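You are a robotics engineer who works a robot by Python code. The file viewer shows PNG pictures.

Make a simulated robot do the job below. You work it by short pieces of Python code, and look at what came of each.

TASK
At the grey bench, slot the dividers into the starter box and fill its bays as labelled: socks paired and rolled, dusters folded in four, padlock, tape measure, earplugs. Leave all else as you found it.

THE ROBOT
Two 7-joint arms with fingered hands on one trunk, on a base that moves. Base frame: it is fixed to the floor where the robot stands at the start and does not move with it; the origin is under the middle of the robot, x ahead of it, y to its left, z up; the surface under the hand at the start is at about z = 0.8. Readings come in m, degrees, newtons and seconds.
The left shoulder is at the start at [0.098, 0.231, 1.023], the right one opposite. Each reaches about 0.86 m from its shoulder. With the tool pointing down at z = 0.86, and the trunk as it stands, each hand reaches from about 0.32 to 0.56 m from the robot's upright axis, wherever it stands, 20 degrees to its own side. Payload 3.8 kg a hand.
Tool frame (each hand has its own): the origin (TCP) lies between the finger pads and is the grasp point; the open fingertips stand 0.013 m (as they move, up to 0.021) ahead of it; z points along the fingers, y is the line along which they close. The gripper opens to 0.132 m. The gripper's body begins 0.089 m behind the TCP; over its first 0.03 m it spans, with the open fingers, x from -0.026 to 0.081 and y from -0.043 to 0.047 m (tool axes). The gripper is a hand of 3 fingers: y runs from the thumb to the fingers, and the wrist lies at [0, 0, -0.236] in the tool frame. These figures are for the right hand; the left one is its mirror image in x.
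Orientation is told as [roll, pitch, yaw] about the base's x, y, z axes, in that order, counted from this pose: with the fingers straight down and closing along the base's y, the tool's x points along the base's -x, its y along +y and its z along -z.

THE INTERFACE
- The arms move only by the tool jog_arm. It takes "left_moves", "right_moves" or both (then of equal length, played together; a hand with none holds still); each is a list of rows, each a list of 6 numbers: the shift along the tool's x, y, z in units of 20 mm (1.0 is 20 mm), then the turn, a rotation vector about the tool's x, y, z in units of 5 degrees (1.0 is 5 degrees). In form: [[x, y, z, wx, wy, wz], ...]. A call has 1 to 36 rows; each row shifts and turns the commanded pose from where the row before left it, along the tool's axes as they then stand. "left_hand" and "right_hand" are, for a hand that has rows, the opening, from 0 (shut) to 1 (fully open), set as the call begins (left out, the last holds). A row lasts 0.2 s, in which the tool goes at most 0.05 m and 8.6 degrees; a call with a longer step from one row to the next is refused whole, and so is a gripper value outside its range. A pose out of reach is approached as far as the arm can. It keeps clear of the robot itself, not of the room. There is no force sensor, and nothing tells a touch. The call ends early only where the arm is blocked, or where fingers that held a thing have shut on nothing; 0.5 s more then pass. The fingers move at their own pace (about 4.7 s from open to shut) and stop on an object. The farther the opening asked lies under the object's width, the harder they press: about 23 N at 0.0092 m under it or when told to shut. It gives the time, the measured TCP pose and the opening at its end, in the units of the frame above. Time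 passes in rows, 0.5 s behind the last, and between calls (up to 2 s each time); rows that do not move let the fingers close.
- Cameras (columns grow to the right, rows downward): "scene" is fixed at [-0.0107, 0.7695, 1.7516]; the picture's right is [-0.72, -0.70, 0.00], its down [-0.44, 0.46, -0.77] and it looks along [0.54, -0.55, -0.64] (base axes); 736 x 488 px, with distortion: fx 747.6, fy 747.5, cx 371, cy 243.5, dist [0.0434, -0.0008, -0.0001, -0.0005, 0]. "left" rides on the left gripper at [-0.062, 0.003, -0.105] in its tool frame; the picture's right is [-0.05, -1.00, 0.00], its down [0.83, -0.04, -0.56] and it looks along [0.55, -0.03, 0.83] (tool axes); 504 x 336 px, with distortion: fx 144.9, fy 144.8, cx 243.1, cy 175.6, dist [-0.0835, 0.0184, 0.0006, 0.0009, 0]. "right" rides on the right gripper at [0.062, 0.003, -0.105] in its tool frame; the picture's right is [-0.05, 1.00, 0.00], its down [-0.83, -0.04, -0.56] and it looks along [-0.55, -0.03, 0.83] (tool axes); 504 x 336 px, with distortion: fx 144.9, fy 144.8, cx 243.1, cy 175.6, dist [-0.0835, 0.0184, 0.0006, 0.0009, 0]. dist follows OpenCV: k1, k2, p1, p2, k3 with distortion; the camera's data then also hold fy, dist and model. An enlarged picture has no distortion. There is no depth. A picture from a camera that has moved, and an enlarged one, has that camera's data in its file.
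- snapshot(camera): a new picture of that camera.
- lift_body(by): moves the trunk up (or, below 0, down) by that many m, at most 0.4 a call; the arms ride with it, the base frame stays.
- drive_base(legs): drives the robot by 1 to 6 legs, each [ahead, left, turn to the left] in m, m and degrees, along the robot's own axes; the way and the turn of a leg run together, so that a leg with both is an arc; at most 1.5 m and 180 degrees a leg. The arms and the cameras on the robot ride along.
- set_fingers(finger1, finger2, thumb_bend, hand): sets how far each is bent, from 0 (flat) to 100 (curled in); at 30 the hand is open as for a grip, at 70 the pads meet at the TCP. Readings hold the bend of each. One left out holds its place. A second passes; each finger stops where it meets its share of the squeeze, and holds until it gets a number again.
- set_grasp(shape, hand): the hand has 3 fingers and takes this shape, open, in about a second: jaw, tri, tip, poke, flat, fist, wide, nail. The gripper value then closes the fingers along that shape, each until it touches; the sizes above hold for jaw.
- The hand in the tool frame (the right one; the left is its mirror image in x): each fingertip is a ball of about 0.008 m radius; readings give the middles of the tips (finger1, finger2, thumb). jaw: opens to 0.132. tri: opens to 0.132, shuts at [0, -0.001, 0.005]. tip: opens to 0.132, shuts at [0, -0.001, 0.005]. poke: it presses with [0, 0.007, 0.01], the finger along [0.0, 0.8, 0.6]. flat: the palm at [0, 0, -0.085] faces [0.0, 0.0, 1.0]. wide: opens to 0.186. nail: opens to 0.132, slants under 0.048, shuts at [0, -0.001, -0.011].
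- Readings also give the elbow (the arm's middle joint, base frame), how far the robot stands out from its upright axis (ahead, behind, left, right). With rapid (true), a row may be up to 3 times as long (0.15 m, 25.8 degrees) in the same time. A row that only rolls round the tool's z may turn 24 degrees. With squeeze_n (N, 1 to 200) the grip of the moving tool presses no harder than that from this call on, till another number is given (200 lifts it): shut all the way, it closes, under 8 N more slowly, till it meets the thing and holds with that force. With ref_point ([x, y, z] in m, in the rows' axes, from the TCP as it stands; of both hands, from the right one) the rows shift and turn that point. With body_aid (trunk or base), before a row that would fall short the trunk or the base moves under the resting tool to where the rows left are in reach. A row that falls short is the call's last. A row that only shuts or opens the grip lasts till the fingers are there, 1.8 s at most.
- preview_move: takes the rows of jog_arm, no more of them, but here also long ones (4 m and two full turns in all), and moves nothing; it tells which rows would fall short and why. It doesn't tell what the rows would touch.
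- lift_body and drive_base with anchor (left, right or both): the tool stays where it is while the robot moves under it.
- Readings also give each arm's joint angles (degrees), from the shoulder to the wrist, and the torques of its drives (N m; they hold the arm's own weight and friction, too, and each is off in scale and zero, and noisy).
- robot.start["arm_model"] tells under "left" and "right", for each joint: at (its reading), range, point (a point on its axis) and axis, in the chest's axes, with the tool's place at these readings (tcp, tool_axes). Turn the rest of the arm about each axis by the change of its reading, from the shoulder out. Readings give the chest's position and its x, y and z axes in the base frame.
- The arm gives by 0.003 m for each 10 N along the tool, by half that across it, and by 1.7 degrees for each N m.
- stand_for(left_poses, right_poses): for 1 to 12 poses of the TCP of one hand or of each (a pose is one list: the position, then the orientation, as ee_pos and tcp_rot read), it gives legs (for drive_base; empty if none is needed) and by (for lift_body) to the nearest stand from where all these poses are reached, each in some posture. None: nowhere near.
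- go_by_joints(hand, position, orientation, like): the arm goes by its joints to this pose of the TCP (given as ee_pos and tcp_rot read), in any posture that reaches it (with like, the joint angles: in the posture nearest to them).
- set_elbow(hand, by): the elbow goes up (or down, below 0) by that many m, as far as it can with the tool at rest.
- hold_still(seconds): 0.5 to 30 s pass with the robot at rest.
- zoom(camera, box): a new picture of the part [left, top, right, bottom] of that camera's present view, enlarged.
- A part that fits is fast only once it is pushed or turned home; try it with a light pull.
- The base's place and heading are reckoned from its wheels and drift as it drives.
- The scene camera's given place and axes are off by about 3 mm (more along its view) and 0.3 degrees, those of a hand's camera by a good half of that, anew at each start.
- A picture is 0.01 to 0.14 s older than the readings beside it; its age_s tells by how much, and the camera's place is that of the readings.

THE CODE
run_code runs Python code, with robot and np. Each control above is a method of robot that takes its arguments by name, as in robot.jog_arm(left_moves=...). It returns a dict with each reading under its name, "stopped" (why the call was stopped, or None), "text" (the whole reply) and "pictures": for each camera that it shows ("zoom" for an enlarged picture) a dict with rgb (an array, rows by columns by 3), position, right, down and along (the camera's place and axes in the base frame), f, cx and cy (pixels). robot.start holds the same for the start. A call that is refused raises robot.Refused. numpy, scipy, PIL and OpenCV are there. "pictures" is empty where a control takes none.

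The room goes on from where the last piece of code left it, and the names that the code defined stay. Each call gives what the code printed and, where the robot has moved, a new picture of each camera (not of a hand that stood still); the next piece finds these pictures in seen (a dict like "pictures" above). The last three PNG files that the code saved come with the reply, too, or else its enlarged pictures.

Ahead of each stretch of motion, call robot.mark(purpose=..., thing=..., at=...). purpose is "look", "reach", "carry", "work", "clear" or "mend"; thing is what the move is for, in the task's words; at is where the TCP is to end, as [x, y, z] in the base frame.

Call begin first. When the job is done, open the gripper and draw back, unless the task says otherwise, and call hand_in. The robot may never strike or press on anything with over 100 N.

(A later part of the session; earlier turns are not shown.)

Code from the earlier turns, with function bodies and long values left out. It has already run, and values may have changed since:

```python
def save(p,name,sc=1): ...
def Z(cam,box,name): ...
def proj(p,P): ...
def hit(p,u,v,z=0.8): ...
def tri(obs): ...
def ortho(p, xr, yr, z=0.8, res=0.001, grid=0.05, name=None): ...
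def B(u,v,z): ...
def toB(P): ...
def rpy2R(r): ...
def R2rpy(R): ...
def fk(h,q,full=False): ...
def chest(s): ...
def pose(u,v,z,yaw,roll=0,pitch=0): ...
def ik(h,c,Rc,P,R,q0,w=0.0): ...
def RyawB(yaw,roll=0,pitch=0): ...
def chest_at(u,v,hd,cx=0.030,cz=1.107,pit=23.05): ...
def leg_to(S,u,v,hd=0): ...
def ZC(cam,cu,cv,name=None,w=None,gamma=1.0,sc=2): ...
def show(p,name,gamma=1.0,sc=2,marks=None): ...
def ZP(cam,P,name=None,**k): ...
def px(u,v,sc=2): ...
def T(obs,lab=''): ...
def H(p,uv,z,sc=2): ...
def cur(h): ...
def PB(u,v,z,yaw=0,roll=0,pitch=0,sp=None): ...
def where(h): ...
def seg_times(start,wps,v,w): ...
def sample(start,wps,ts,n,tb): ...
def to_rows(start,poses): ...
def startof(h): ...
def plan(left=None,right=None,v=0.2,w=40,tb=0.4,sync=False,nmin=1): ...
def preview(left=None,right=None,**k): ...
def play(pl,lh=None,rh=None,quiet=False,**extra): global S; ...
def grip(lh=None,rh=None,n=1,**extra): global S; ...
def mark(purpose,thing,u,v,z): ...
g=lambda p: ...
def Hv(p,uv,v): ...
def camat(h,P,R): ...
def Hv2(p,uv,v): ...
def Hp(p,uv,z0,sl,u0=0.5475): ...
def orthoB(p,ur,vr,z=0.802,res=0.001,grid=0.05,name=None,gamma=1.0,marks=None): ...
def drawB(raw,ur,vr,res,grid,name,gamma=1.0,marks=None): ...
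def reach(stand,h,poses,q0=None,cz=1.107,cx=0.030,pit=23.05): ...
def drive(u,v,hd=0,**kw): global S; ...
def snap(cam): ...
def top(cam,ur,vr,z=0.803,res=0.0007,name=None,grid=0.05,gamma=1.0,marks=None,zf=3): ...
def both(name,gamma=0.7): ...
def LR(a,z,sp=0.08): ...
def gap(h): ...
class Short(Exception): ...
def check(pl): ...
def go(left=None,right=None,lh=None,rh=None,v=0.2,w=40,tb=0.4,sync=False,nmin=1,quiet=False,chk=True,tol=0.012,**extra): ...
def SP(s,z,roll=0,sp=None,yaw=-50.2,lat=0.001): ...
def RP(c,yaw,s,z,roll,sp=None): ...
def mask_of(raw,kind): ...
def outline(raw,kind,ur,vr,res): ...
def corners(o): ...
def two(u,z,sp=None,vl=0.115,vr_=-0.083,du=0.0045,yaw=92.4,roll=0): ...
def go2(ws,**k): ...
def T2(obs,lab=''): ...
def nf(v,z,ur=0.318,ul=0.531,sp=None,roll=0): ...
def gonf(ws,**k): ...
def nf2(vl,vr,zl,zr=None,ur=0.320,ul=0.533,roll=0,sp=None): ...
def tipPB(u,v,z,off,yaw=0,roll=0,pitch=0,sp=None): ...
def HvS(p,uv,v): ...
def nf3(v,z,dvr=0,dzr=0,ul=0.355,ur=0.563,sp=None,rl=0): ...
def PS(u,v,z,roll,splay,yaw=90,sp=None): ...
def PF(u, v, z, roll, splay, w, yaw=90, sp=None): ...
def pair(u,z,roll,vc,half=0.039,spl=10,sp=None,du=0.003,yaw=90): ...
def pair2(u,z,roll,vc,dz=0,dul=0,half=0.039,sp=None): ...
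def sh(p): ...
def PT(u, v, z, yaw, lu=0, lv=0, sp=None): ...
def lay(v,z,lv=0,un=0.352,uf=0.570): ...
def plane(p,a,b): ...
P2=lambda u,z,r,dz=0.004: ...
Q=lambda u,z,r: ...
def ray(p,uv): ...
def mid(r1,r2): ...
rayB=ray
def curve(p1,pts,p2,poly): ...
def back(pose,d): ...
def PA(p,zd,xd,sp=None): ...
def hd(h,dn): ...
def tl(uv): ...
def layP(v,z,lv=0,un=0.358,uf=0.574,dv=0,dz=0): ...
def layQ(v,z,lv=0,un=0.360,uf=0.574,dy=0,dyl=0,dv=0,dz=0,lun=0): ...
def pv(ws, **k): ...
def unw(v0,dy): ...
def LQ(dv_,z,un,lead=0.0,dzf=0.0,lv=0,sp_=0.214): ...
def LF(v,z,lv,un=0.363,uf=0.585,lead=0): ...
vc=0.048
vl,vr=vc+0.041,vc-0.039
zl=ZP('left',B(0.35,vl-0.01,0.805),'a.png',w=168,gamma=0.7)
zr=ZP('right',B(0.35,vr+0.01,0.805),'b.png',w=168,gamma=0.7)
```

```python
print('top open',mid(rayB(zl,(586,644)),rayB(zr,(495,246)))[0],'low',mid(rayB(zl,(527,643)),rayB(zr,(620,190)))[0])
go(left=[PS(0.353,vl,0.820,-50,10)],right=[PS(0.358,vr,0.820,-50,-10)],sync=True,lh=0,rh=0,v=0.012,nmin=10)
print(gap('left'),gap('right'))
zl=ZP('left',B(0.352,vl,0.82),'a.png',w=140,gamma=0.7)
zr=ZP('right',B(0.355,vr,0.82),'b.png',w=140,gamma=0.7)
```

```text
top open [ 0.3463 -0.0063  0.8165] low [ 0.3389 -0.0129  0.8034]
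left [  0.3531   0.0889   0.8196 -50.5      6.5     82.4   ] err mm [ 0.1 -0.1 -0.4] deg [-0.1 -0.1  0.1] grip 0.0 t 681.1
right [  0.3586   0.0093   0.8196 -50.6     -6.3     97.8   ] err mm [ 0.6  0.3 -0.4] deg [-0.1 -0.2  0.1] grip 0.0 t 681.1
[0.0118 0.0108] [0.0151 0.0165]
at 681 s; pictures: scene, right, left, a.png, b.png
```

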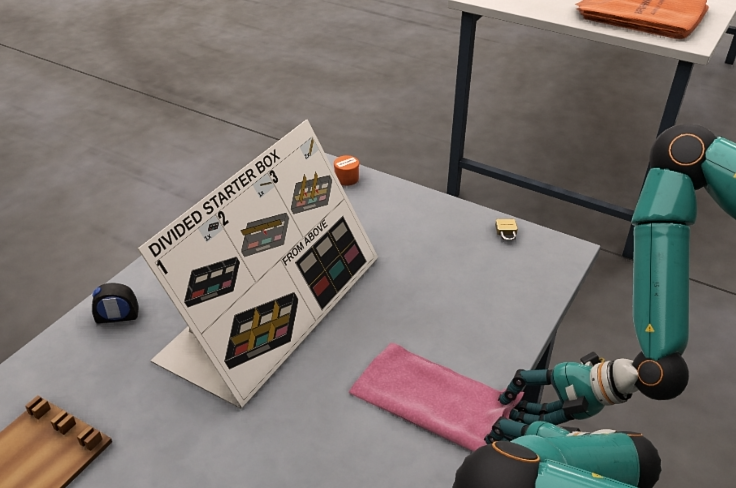

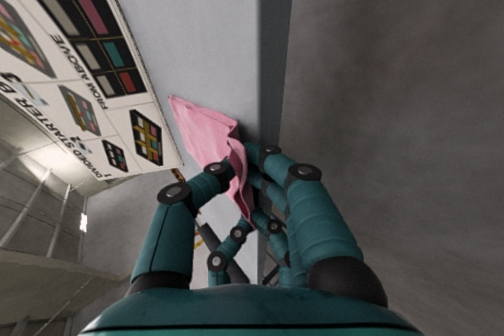

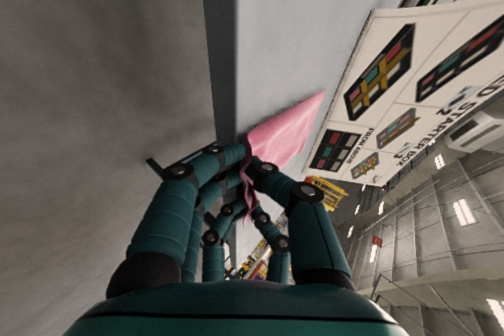

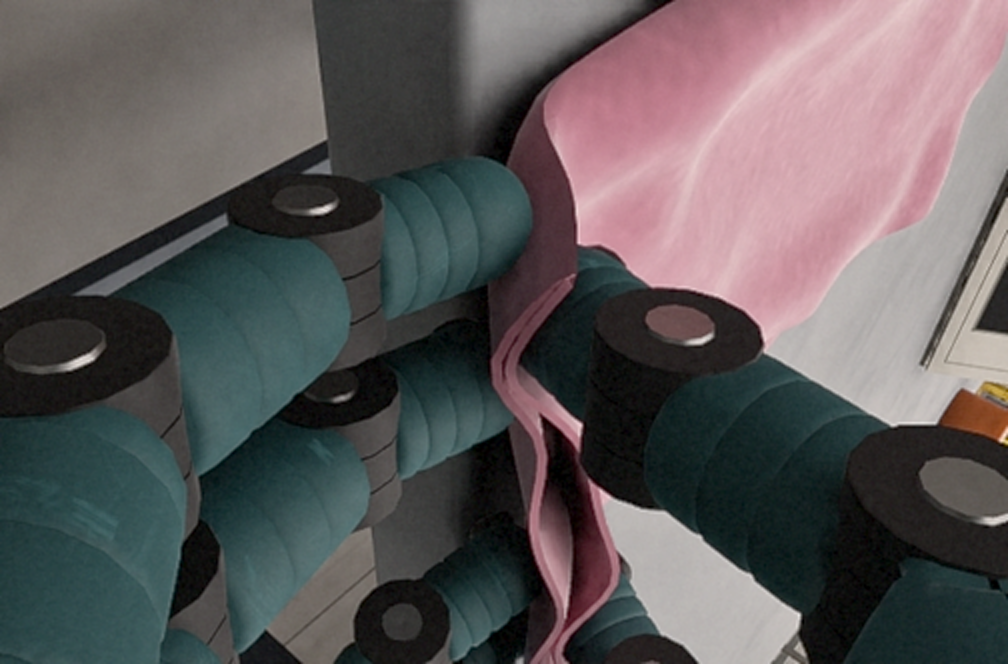

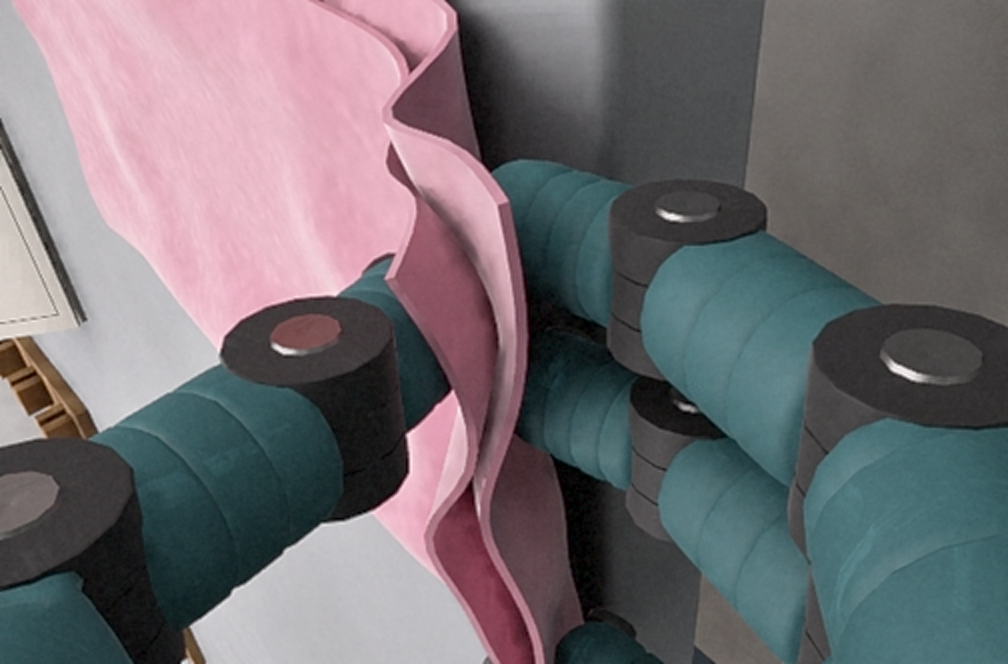

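```python
vc=0.049
mark('carry','pink duster',0.345,vc,1.15)
gonf([pair(0.42,0.97,-22,vc,half=0.040,du=0.002),pair(0.41,1.07,-8,vc,half=0.040,du=0),pair(0.348,1.15,-5,vc,half=0.040,du=0)],v=0.15)
print(gap('left'),gap('right'))
zs=ZP('scene',B(0.35,vc+0.03,0.95),'c.png',w=160,gamma=0.7)
zl=ZP('left',B(0.352,vc+0.03,0.91),'a.png',w=84,gamma=0.7)
zr=ZP('right',B(0.352,vc-0.03,0.91),'b.png',w=84,gamma=0.7)
```

```text
left [ 0.3478  0.089   1.1492 -5.4    10.     89.    ] err mm [-0.2  0.  -0.8] deg [-0.  -0.3 -0.1] grip 0.0 t 684.6
right [ 0.3485  0.0101  1.1498 -5.2    -9.9    90.9   ] err mm [ 0.5  1.1 -0.2] deg [-0.1 -0.1 -0. ] grip 0.0 t 684.6
[0.0115 0.0105] [0.0141 0.0155]
at 686 s; pictures: scene, right, left, c.png, a.png, b.png
```

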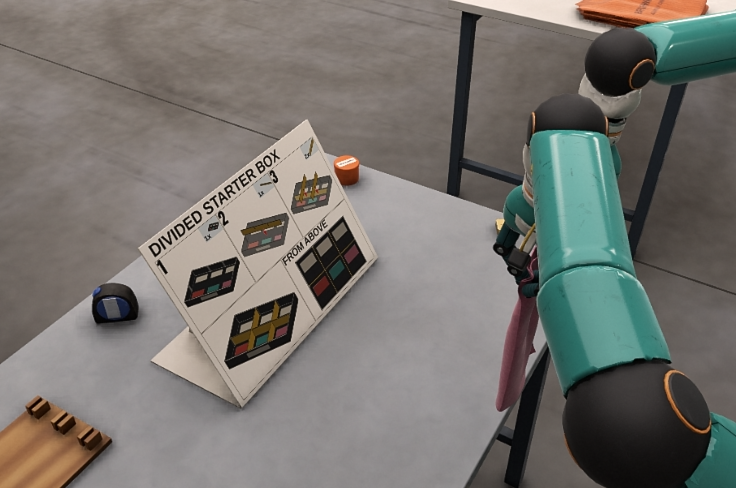

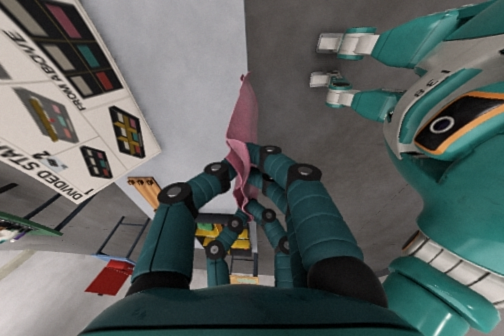

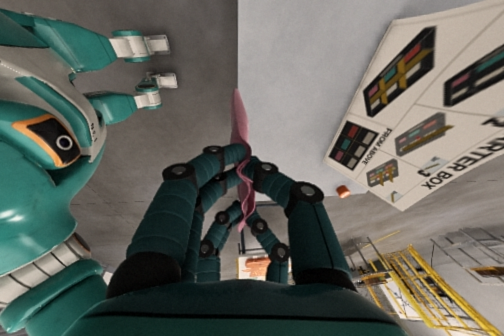

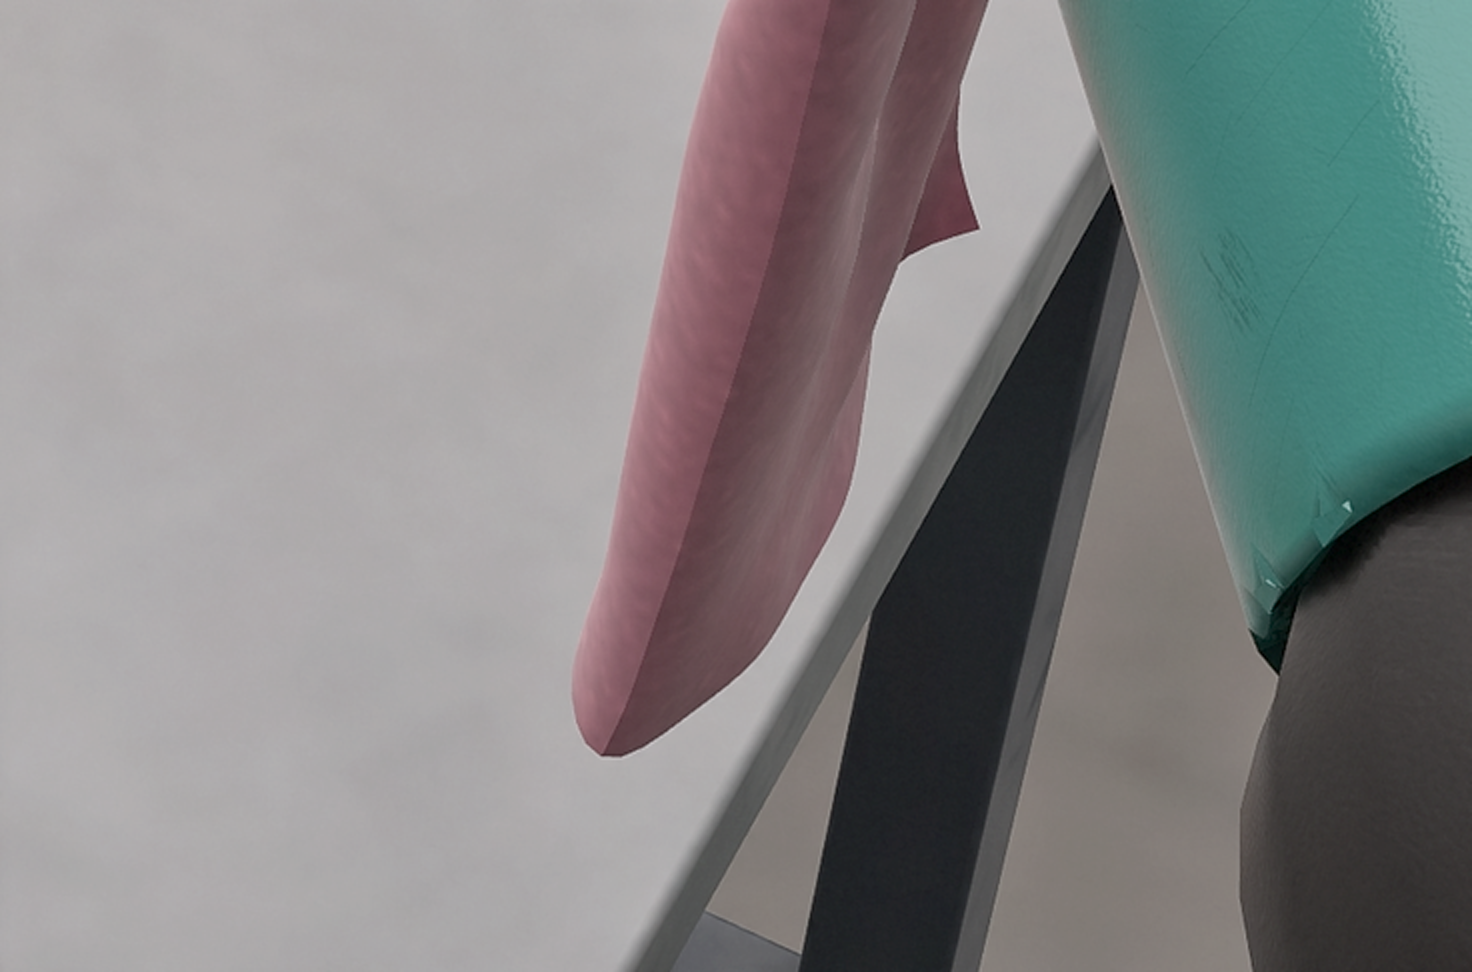

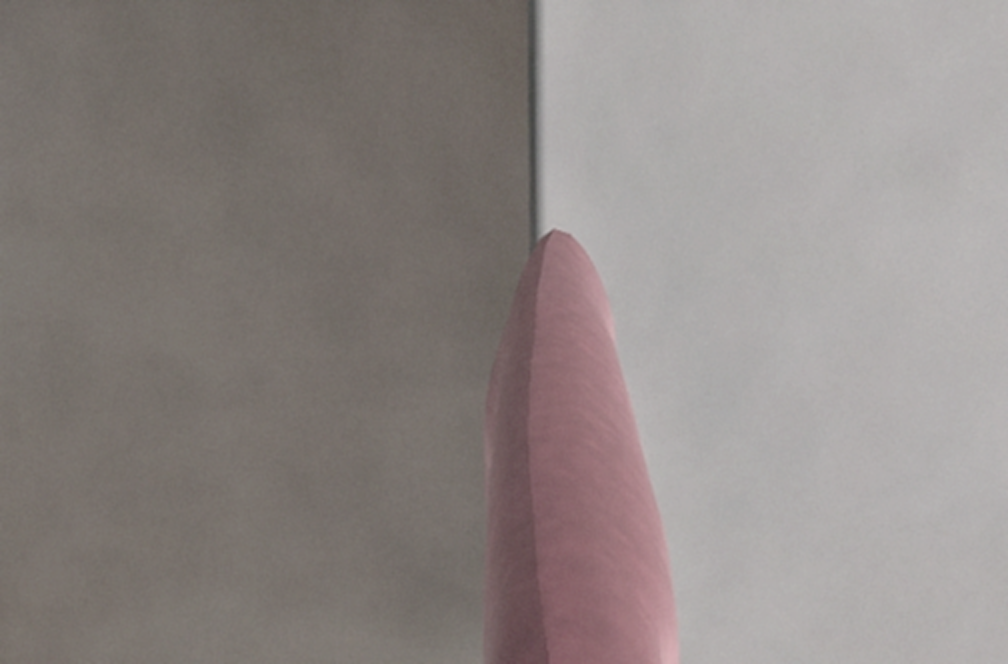

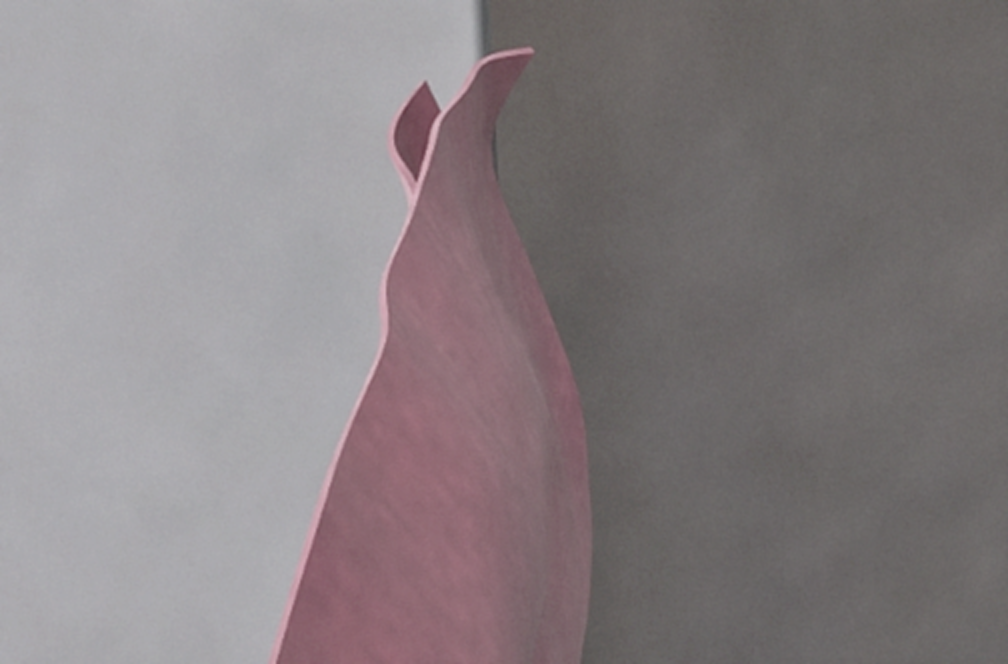

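```python
zs_=sh(zs)
print('crease',mid(rayB(zs_,(604,755)),rayB(zl,(554,230))),'open',mid(rayB(zs_,(980,229)),rayB(zr,(533,49))))
mark('carry','pink duster',0.465,0.785,1.15)
drive(-0.012,0.785)
print(where('left'),where('right'))
a=top('left',(0.33,0.80),(0.55,1.10),z=0.865,res=0.0006,name='a.png',gamma=0.7)
b=top('right',(0.33,0.80),(0.55,1.10),z=0.865,res=0.0006,name='b.png',gamma=0.7)
```

```text
crease (array([0.3645, 0.0941, 0.882 ]), np.float64(0.006302036338340428)) open (array([ 0.351 , -0.0256,  0.8976]), np.float64(0.008698753989304388))
base [-0.0139  0.787 ] 0.6 None t 692.5
[ 0.4703  0.8324  1.1491 -5.4    10.     89.2   ] [ 0.4712  0.7535  1.1495 -5.1    -9.8    91.1   ]
at 693 s; pictures: scene, right, left, a.png, b.png
```

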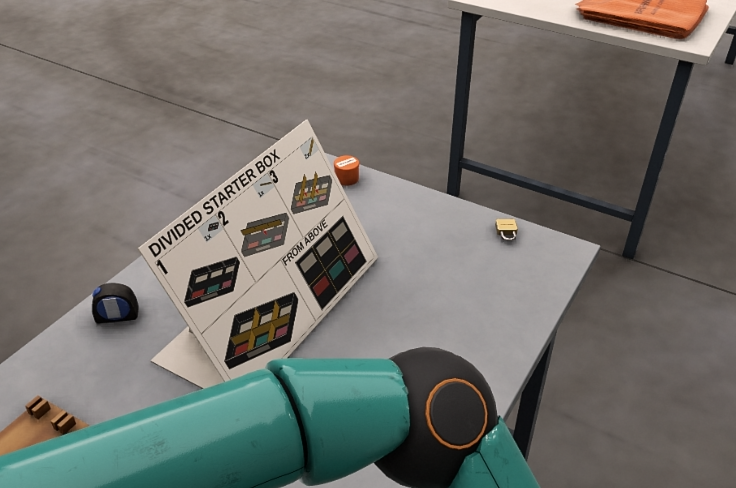

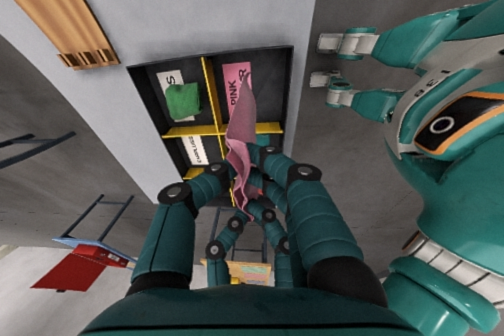

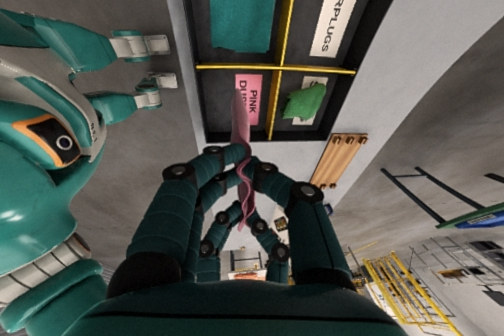

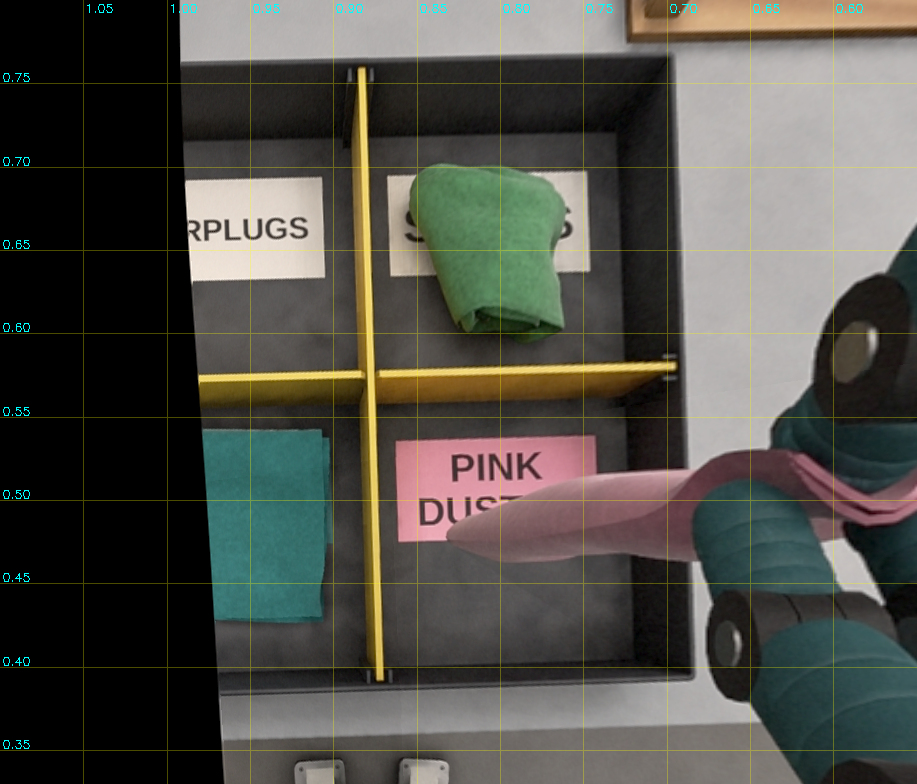

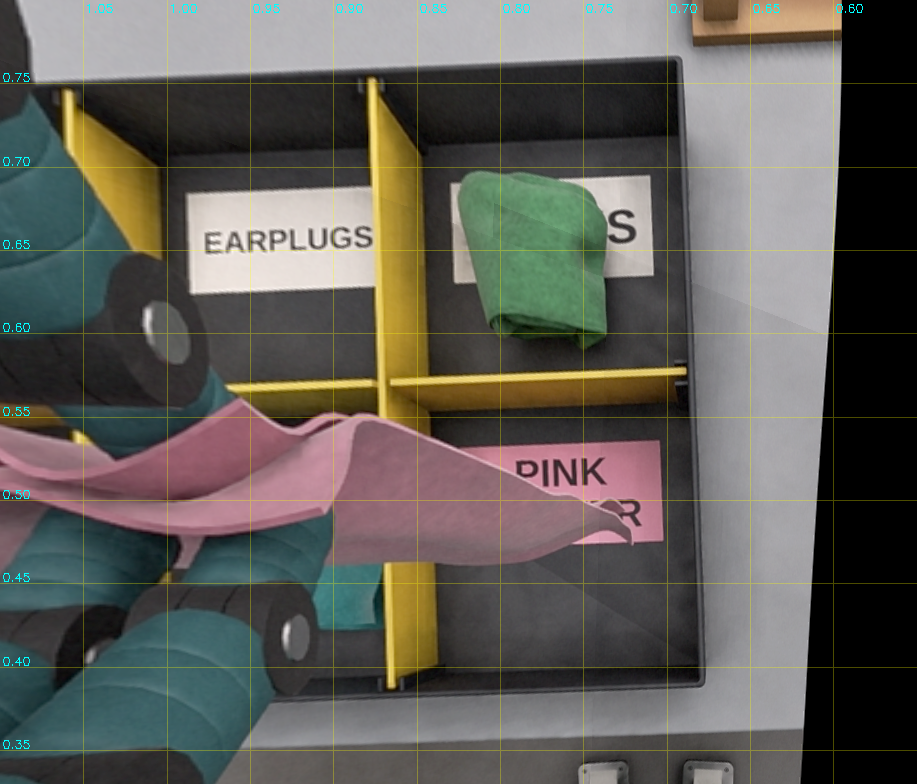

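```python
vc=0.782
mark('carry','pink duster',0.419,vc,1.075)
gonf([pair2(0.445,1.13,3,vc,dz=0.003,half=0.040),pair2(0.419,1.075,8,vc,dz=0.004,half=0.040)],v=0.09,w=20)
zl=ZP('left',B(0.425,vc+0.03,0.84),'a.png',w=140,gamma=0.6)
zr=ZP('right',B(0.425,vc-0.04,0.84),'b.png',w=140,gamma=0.6)
```

```text
left [ 0.4206  0.8214  1.0775  8.2     9.8    92.5   ] err mm [-0.4 -0.6  0.5] deg [0.1 0.1 0.1] grip 0.0 t 695.5
right [  0.4175   0.7413   1.0734   8.2    -10.      89.5   ] err mm [-0.5 -0.7  0.4] deg [ 0.1  0.1 -0.1] grip 0.0 t 695.5
at 696 s; pictures: scene, right, left, a.png, b.png
```

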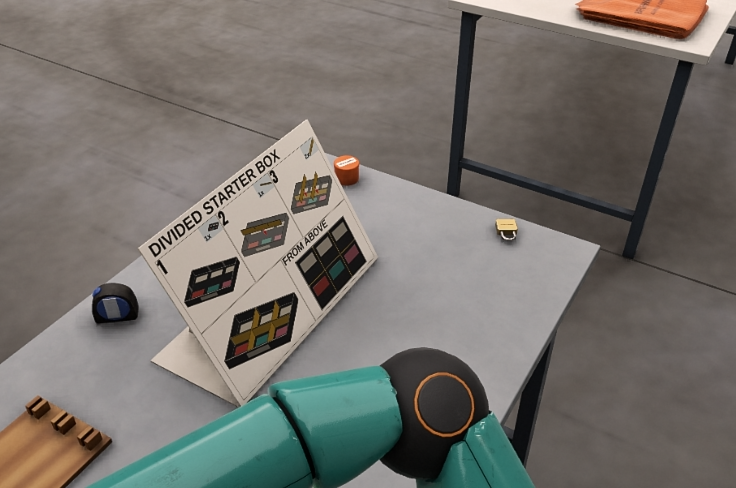

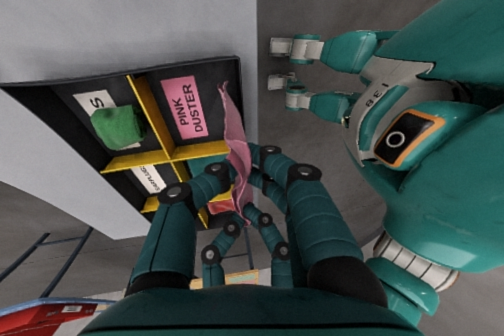

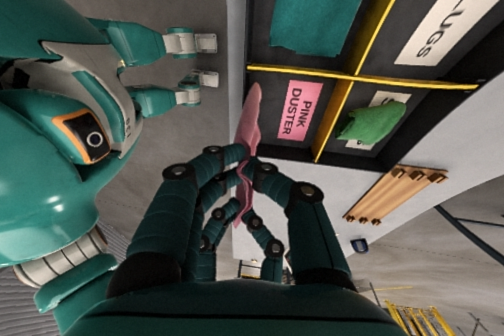

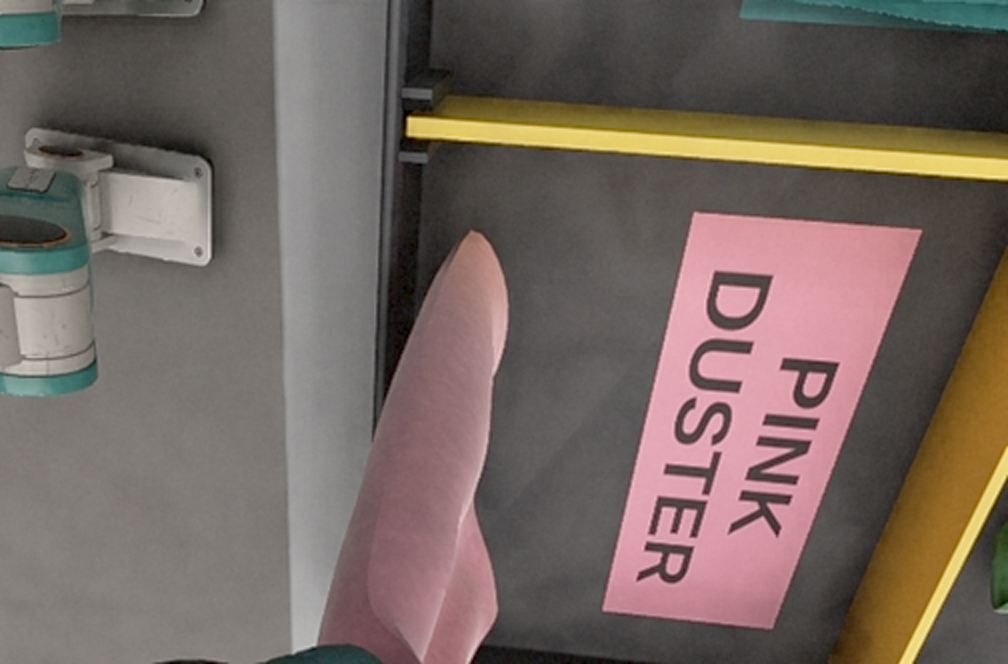

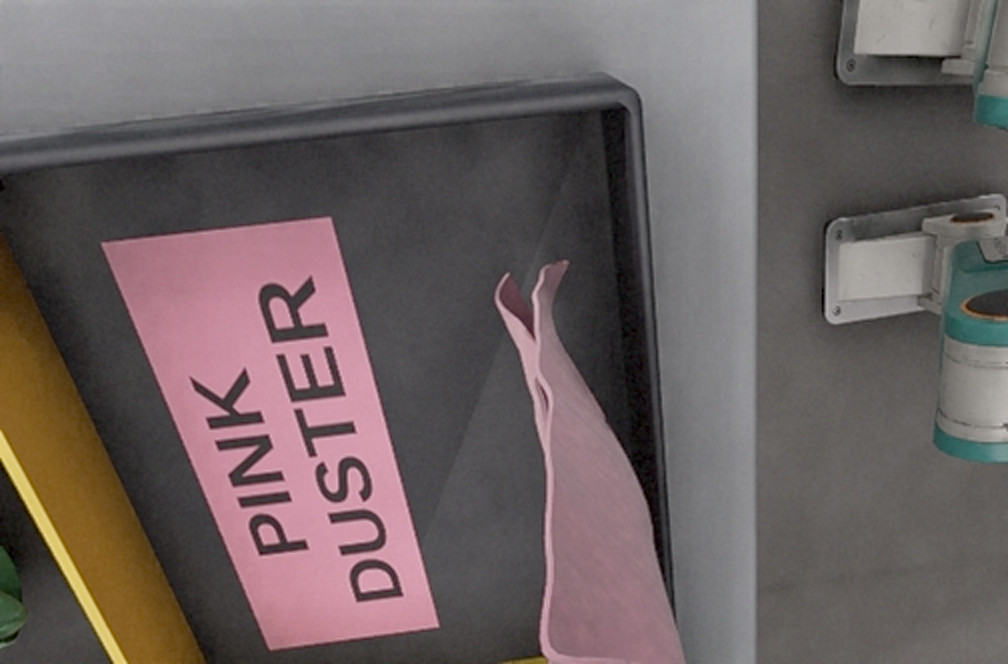

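```python
print(H(zl,(472,230),0.829),H(zr,(508,273),0.827),H(zr,(568,262),0.827))
mark('work','pink duster',0.576,vc,0.905)
P2=lambda u,z,r,dz=0.003,dv=0: pair2(u,z,r,vc+dv,dz=dz,half=0.040)
gonf([P2(0.427,1.055,10,dv=-0.003),P2(0.457,1.043,12,dv=-0.003),P2(0.485,1.027,12,dv=-0.002),P2(0.561,0.944,10,0.002,dv=0.001),P2(0.576,0.906,3,0,dv=0.002)],v=0.08,w=20)
a=top('left',(0.36,0.62),(0.66,0.90),z=0.808,res=0.0003,name='a.png',gamma=0.7)
b=top('right',(0.36,0.62),(0.66,0.90),z=0.808,res=0.0003,name='b.png',gamma=0.7)
```

```text
[0.4109 0.8442 0.829 ] [0.4262 0.7214 0.827 ] [0.4075 0.7197 0.827 ]
left [ 0.578   0.8235  0.9054  2.8    10.     91.4   ] err mm [-0.  -0.5 -0.6] deg [-0.  -0.2 -0.1] grip 0.0 t 700.6
right [  0.5744   0.7435   0.9054   3.     -10.1     90.5   ] err mm [-0.6 -0.5 -0.6] deg [ 0.1 -0.   0. ] grip 0.0 t 700.6
at 701 s; pictures: scene, right, left, a.png, b.png
```

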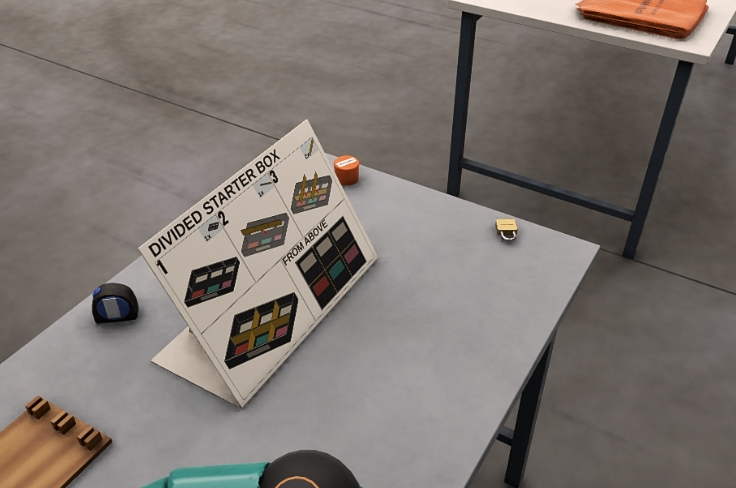

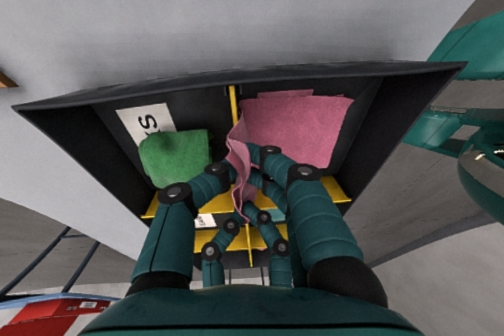

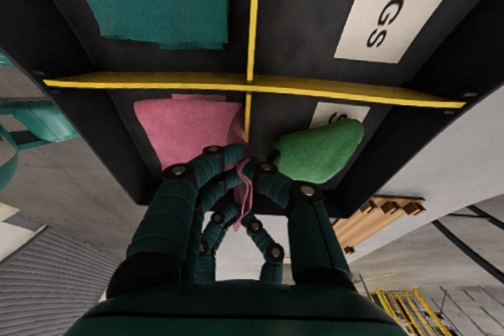

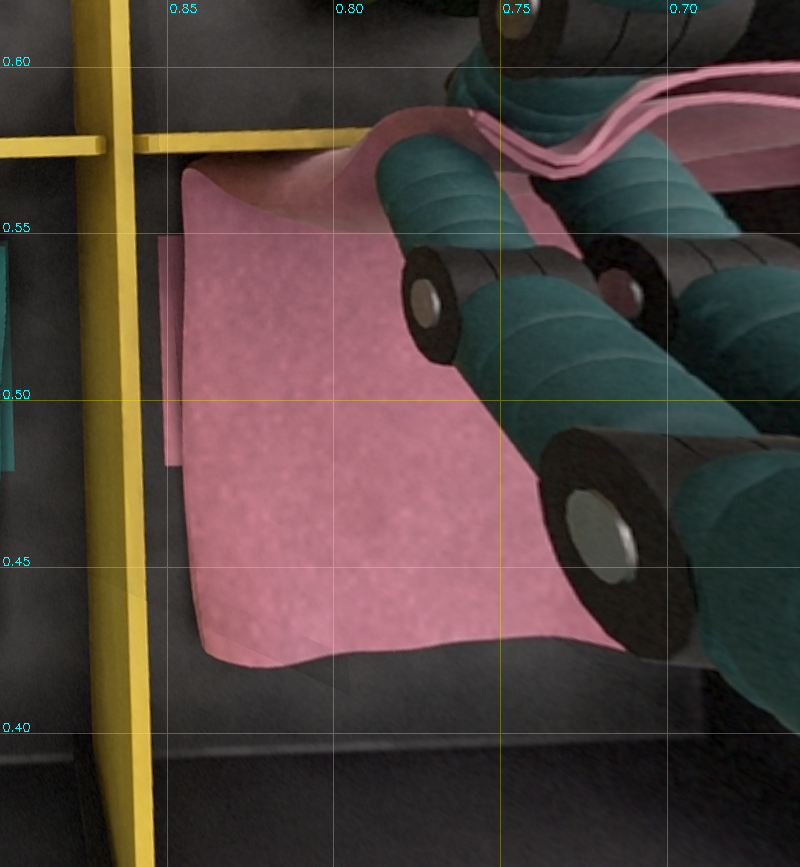

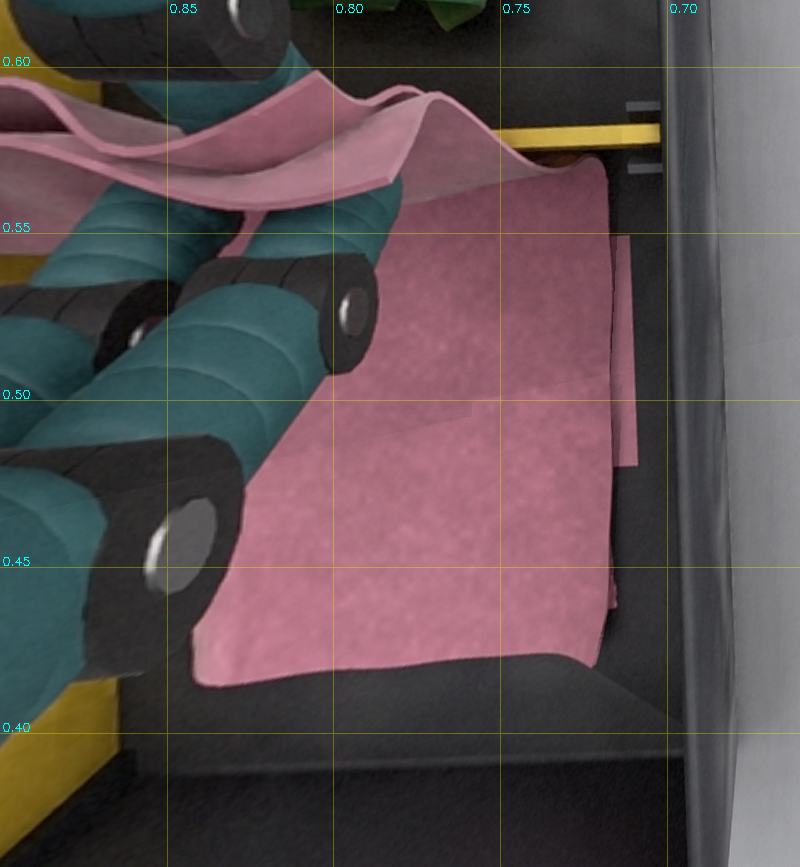

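```python
zr=ZP('right',B(0.435,0.73,0.81),'a.png',w=60,gamma=0.6)
zl=ZP('left',B(0.43,0.83,0.81),'b.png',w=60,gamma=0.6)
```

```text
at 701 s; pictures: a.png, b.png
```

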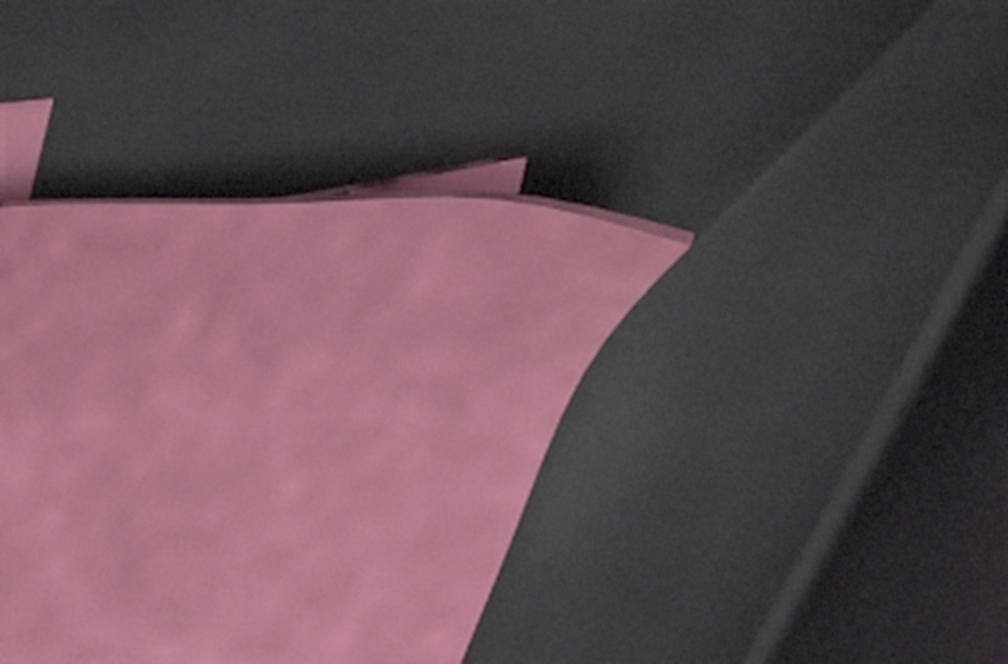

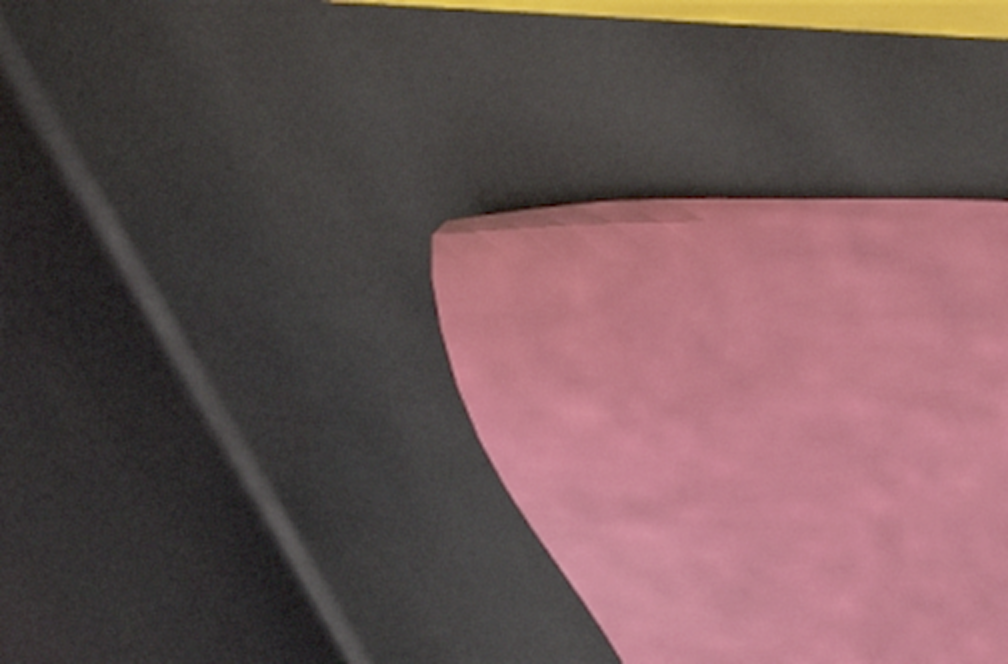

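```python
mark('work','pink duster',0.455,0.781,0.836)
gonf([pair2(0.532,0.899,0,0.783,half=0.040,dul=-0.002),pair2(0.494,0.868,0,0.782,half=0.040,dul=-0.003),pair2(0.456,0.836,0,0.781,half=0.040,dul=-0.005)],v=0.06,w=15)
zl=ZP('left',B(0.47,0.82,0.82),'a.png',w=220,gamma=0.7)
zr=ZP('right',B(0.47,0.74,0.82),'b.png',w=220,gamma=0.7)
```

```text
left [ 0.4522  0.821   0.8355  0.     10.     90.9   ] err mm [-0.8 -0.  -0.5] deg [-0.   0.  -0.1] grip 0.0 t 704.0
right [  0.454    0.7413   0.8355   0.1    -10.3     91.    ] err mm [-1.   0.3 -0.5] deg [0.3 0.1 0. ] grip 0.0 t 704.0
at 704 s; pictures: scene, right, left, a.png, b.png
```

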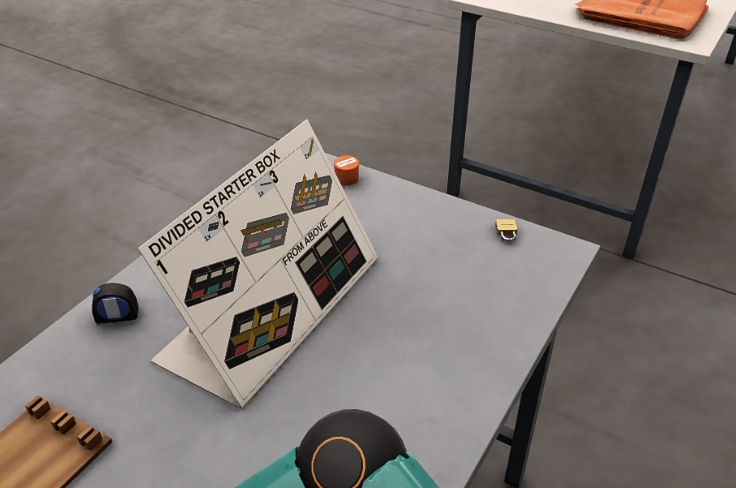

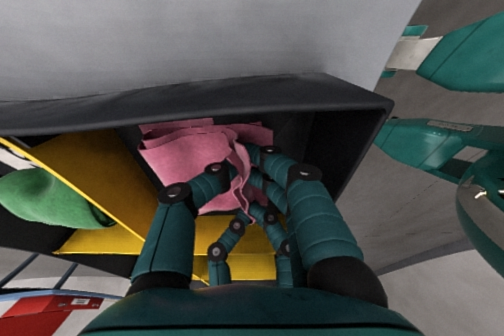

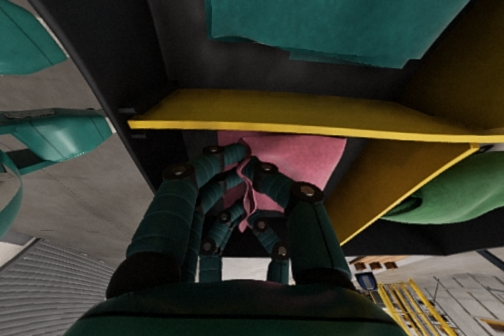

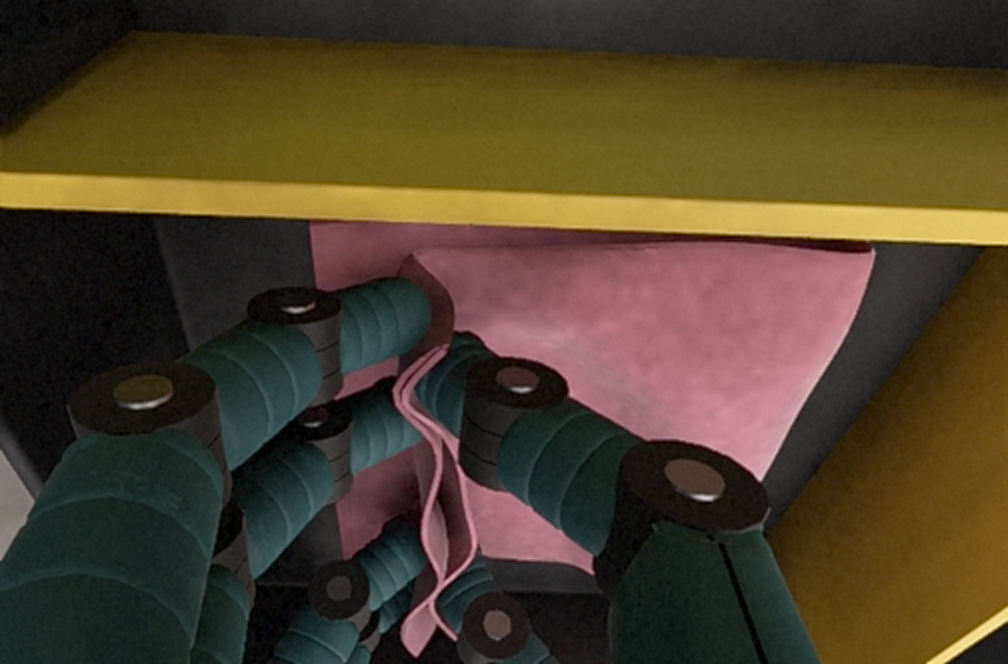

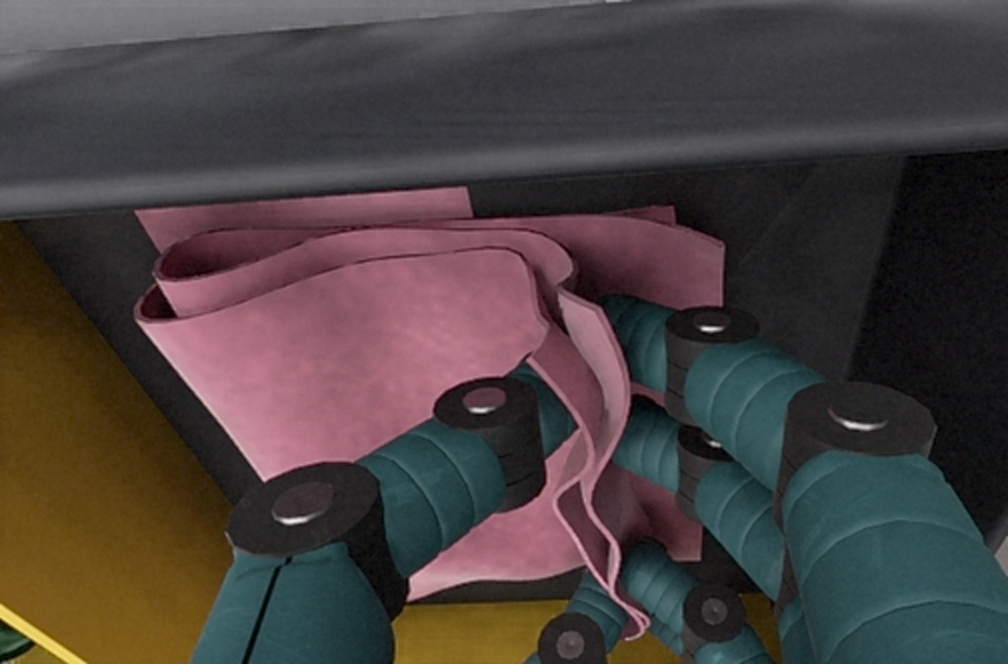

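```python
print(H(zl,(873,253),0.814),H(zl,(312,240),0.811),H(zr,(137,315),0.816),H(zr,(724,243),0.811),H(zr,(676,207),0.806))
print(mid(rayB(zl,(873,253)),rayB(zr,(412,598))))
```

```text
[0.5442 0.8442 0.814 ] [0.4286 0.8373 0.811 ] [0.5511 0.7311 0.816 ] [0.4259 0.7219 0.811 ] [0.4356 0.7161 0.806 ]
(array([0.5276, 0.8493, 0.8206]), np.float64(0.016959515959106067))
at 704 s; pictures: none, as the robot has not moved
```

```python
Q=lambda u,z,r: pair2(u,z,r,0.781,half=0.040,dul=0.002)
gonf([Q(0.461,0.836,0)],v=0.03)
mark('clear','pink duster',0.45,0.781,0.98)
grip(lh=0.1,rh=0.1)
gonf([Q(0.452,0.841,3),Q(0.438,0.856,8),Q(0.429,0.885,8),Q(0.455,0.98,0)],v=0.08,w=25)
a=top('left',(0.36,0.62),(0.66,0.90),z=0.815,res=0.0003,name='a.png',gamma=0.7)
b=top('right',(0.36,0.62),(0.66,0.90),z=0.815,res=0.0003,name='b.png',gamma=0.7)
```

```text
left [ 0.4642  0.821   0.8358  0.     10.     90.9   ] err mm [-0.8  0.  -0.2] deg [-0.   0.  -0.1] grip 0.0 t 705.5
right [  0.4592   0.7412   0.8361  -0.1    -10.      91.2   ] err mm [-0.8  0.2  0.1] deg [ 0.  -0.1  0.2] grip 0.0 t 705.5
left [ 0.4644  0.8212  0.836   0.     10.     90.9   ] grip 0.0146 [66.0, 66.0, 66.0] None
right [ 0.4593  0.7408  0.8356 -0.1    -9.9    91.1   ] grip 0.0154 [66.0, 66.0, 65.0] None
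left [ 0.4584  0.821   0.9804 -0.2    10.1    91.    ] err mm [-0.6  0.   0.4] deg [-0.1 -0.2  0. ] grip 0.0143 t 709.5
right [  0.4531   0.741    0.9806  -0.1    -10.1     91.    ] err mm [-0.9  0.   0.6] deg [ 0.1 -0.1 -0. ] grip 0.0151 t 709.5
at 710 s; pictures: scene, right, left, a.png, b.png
```

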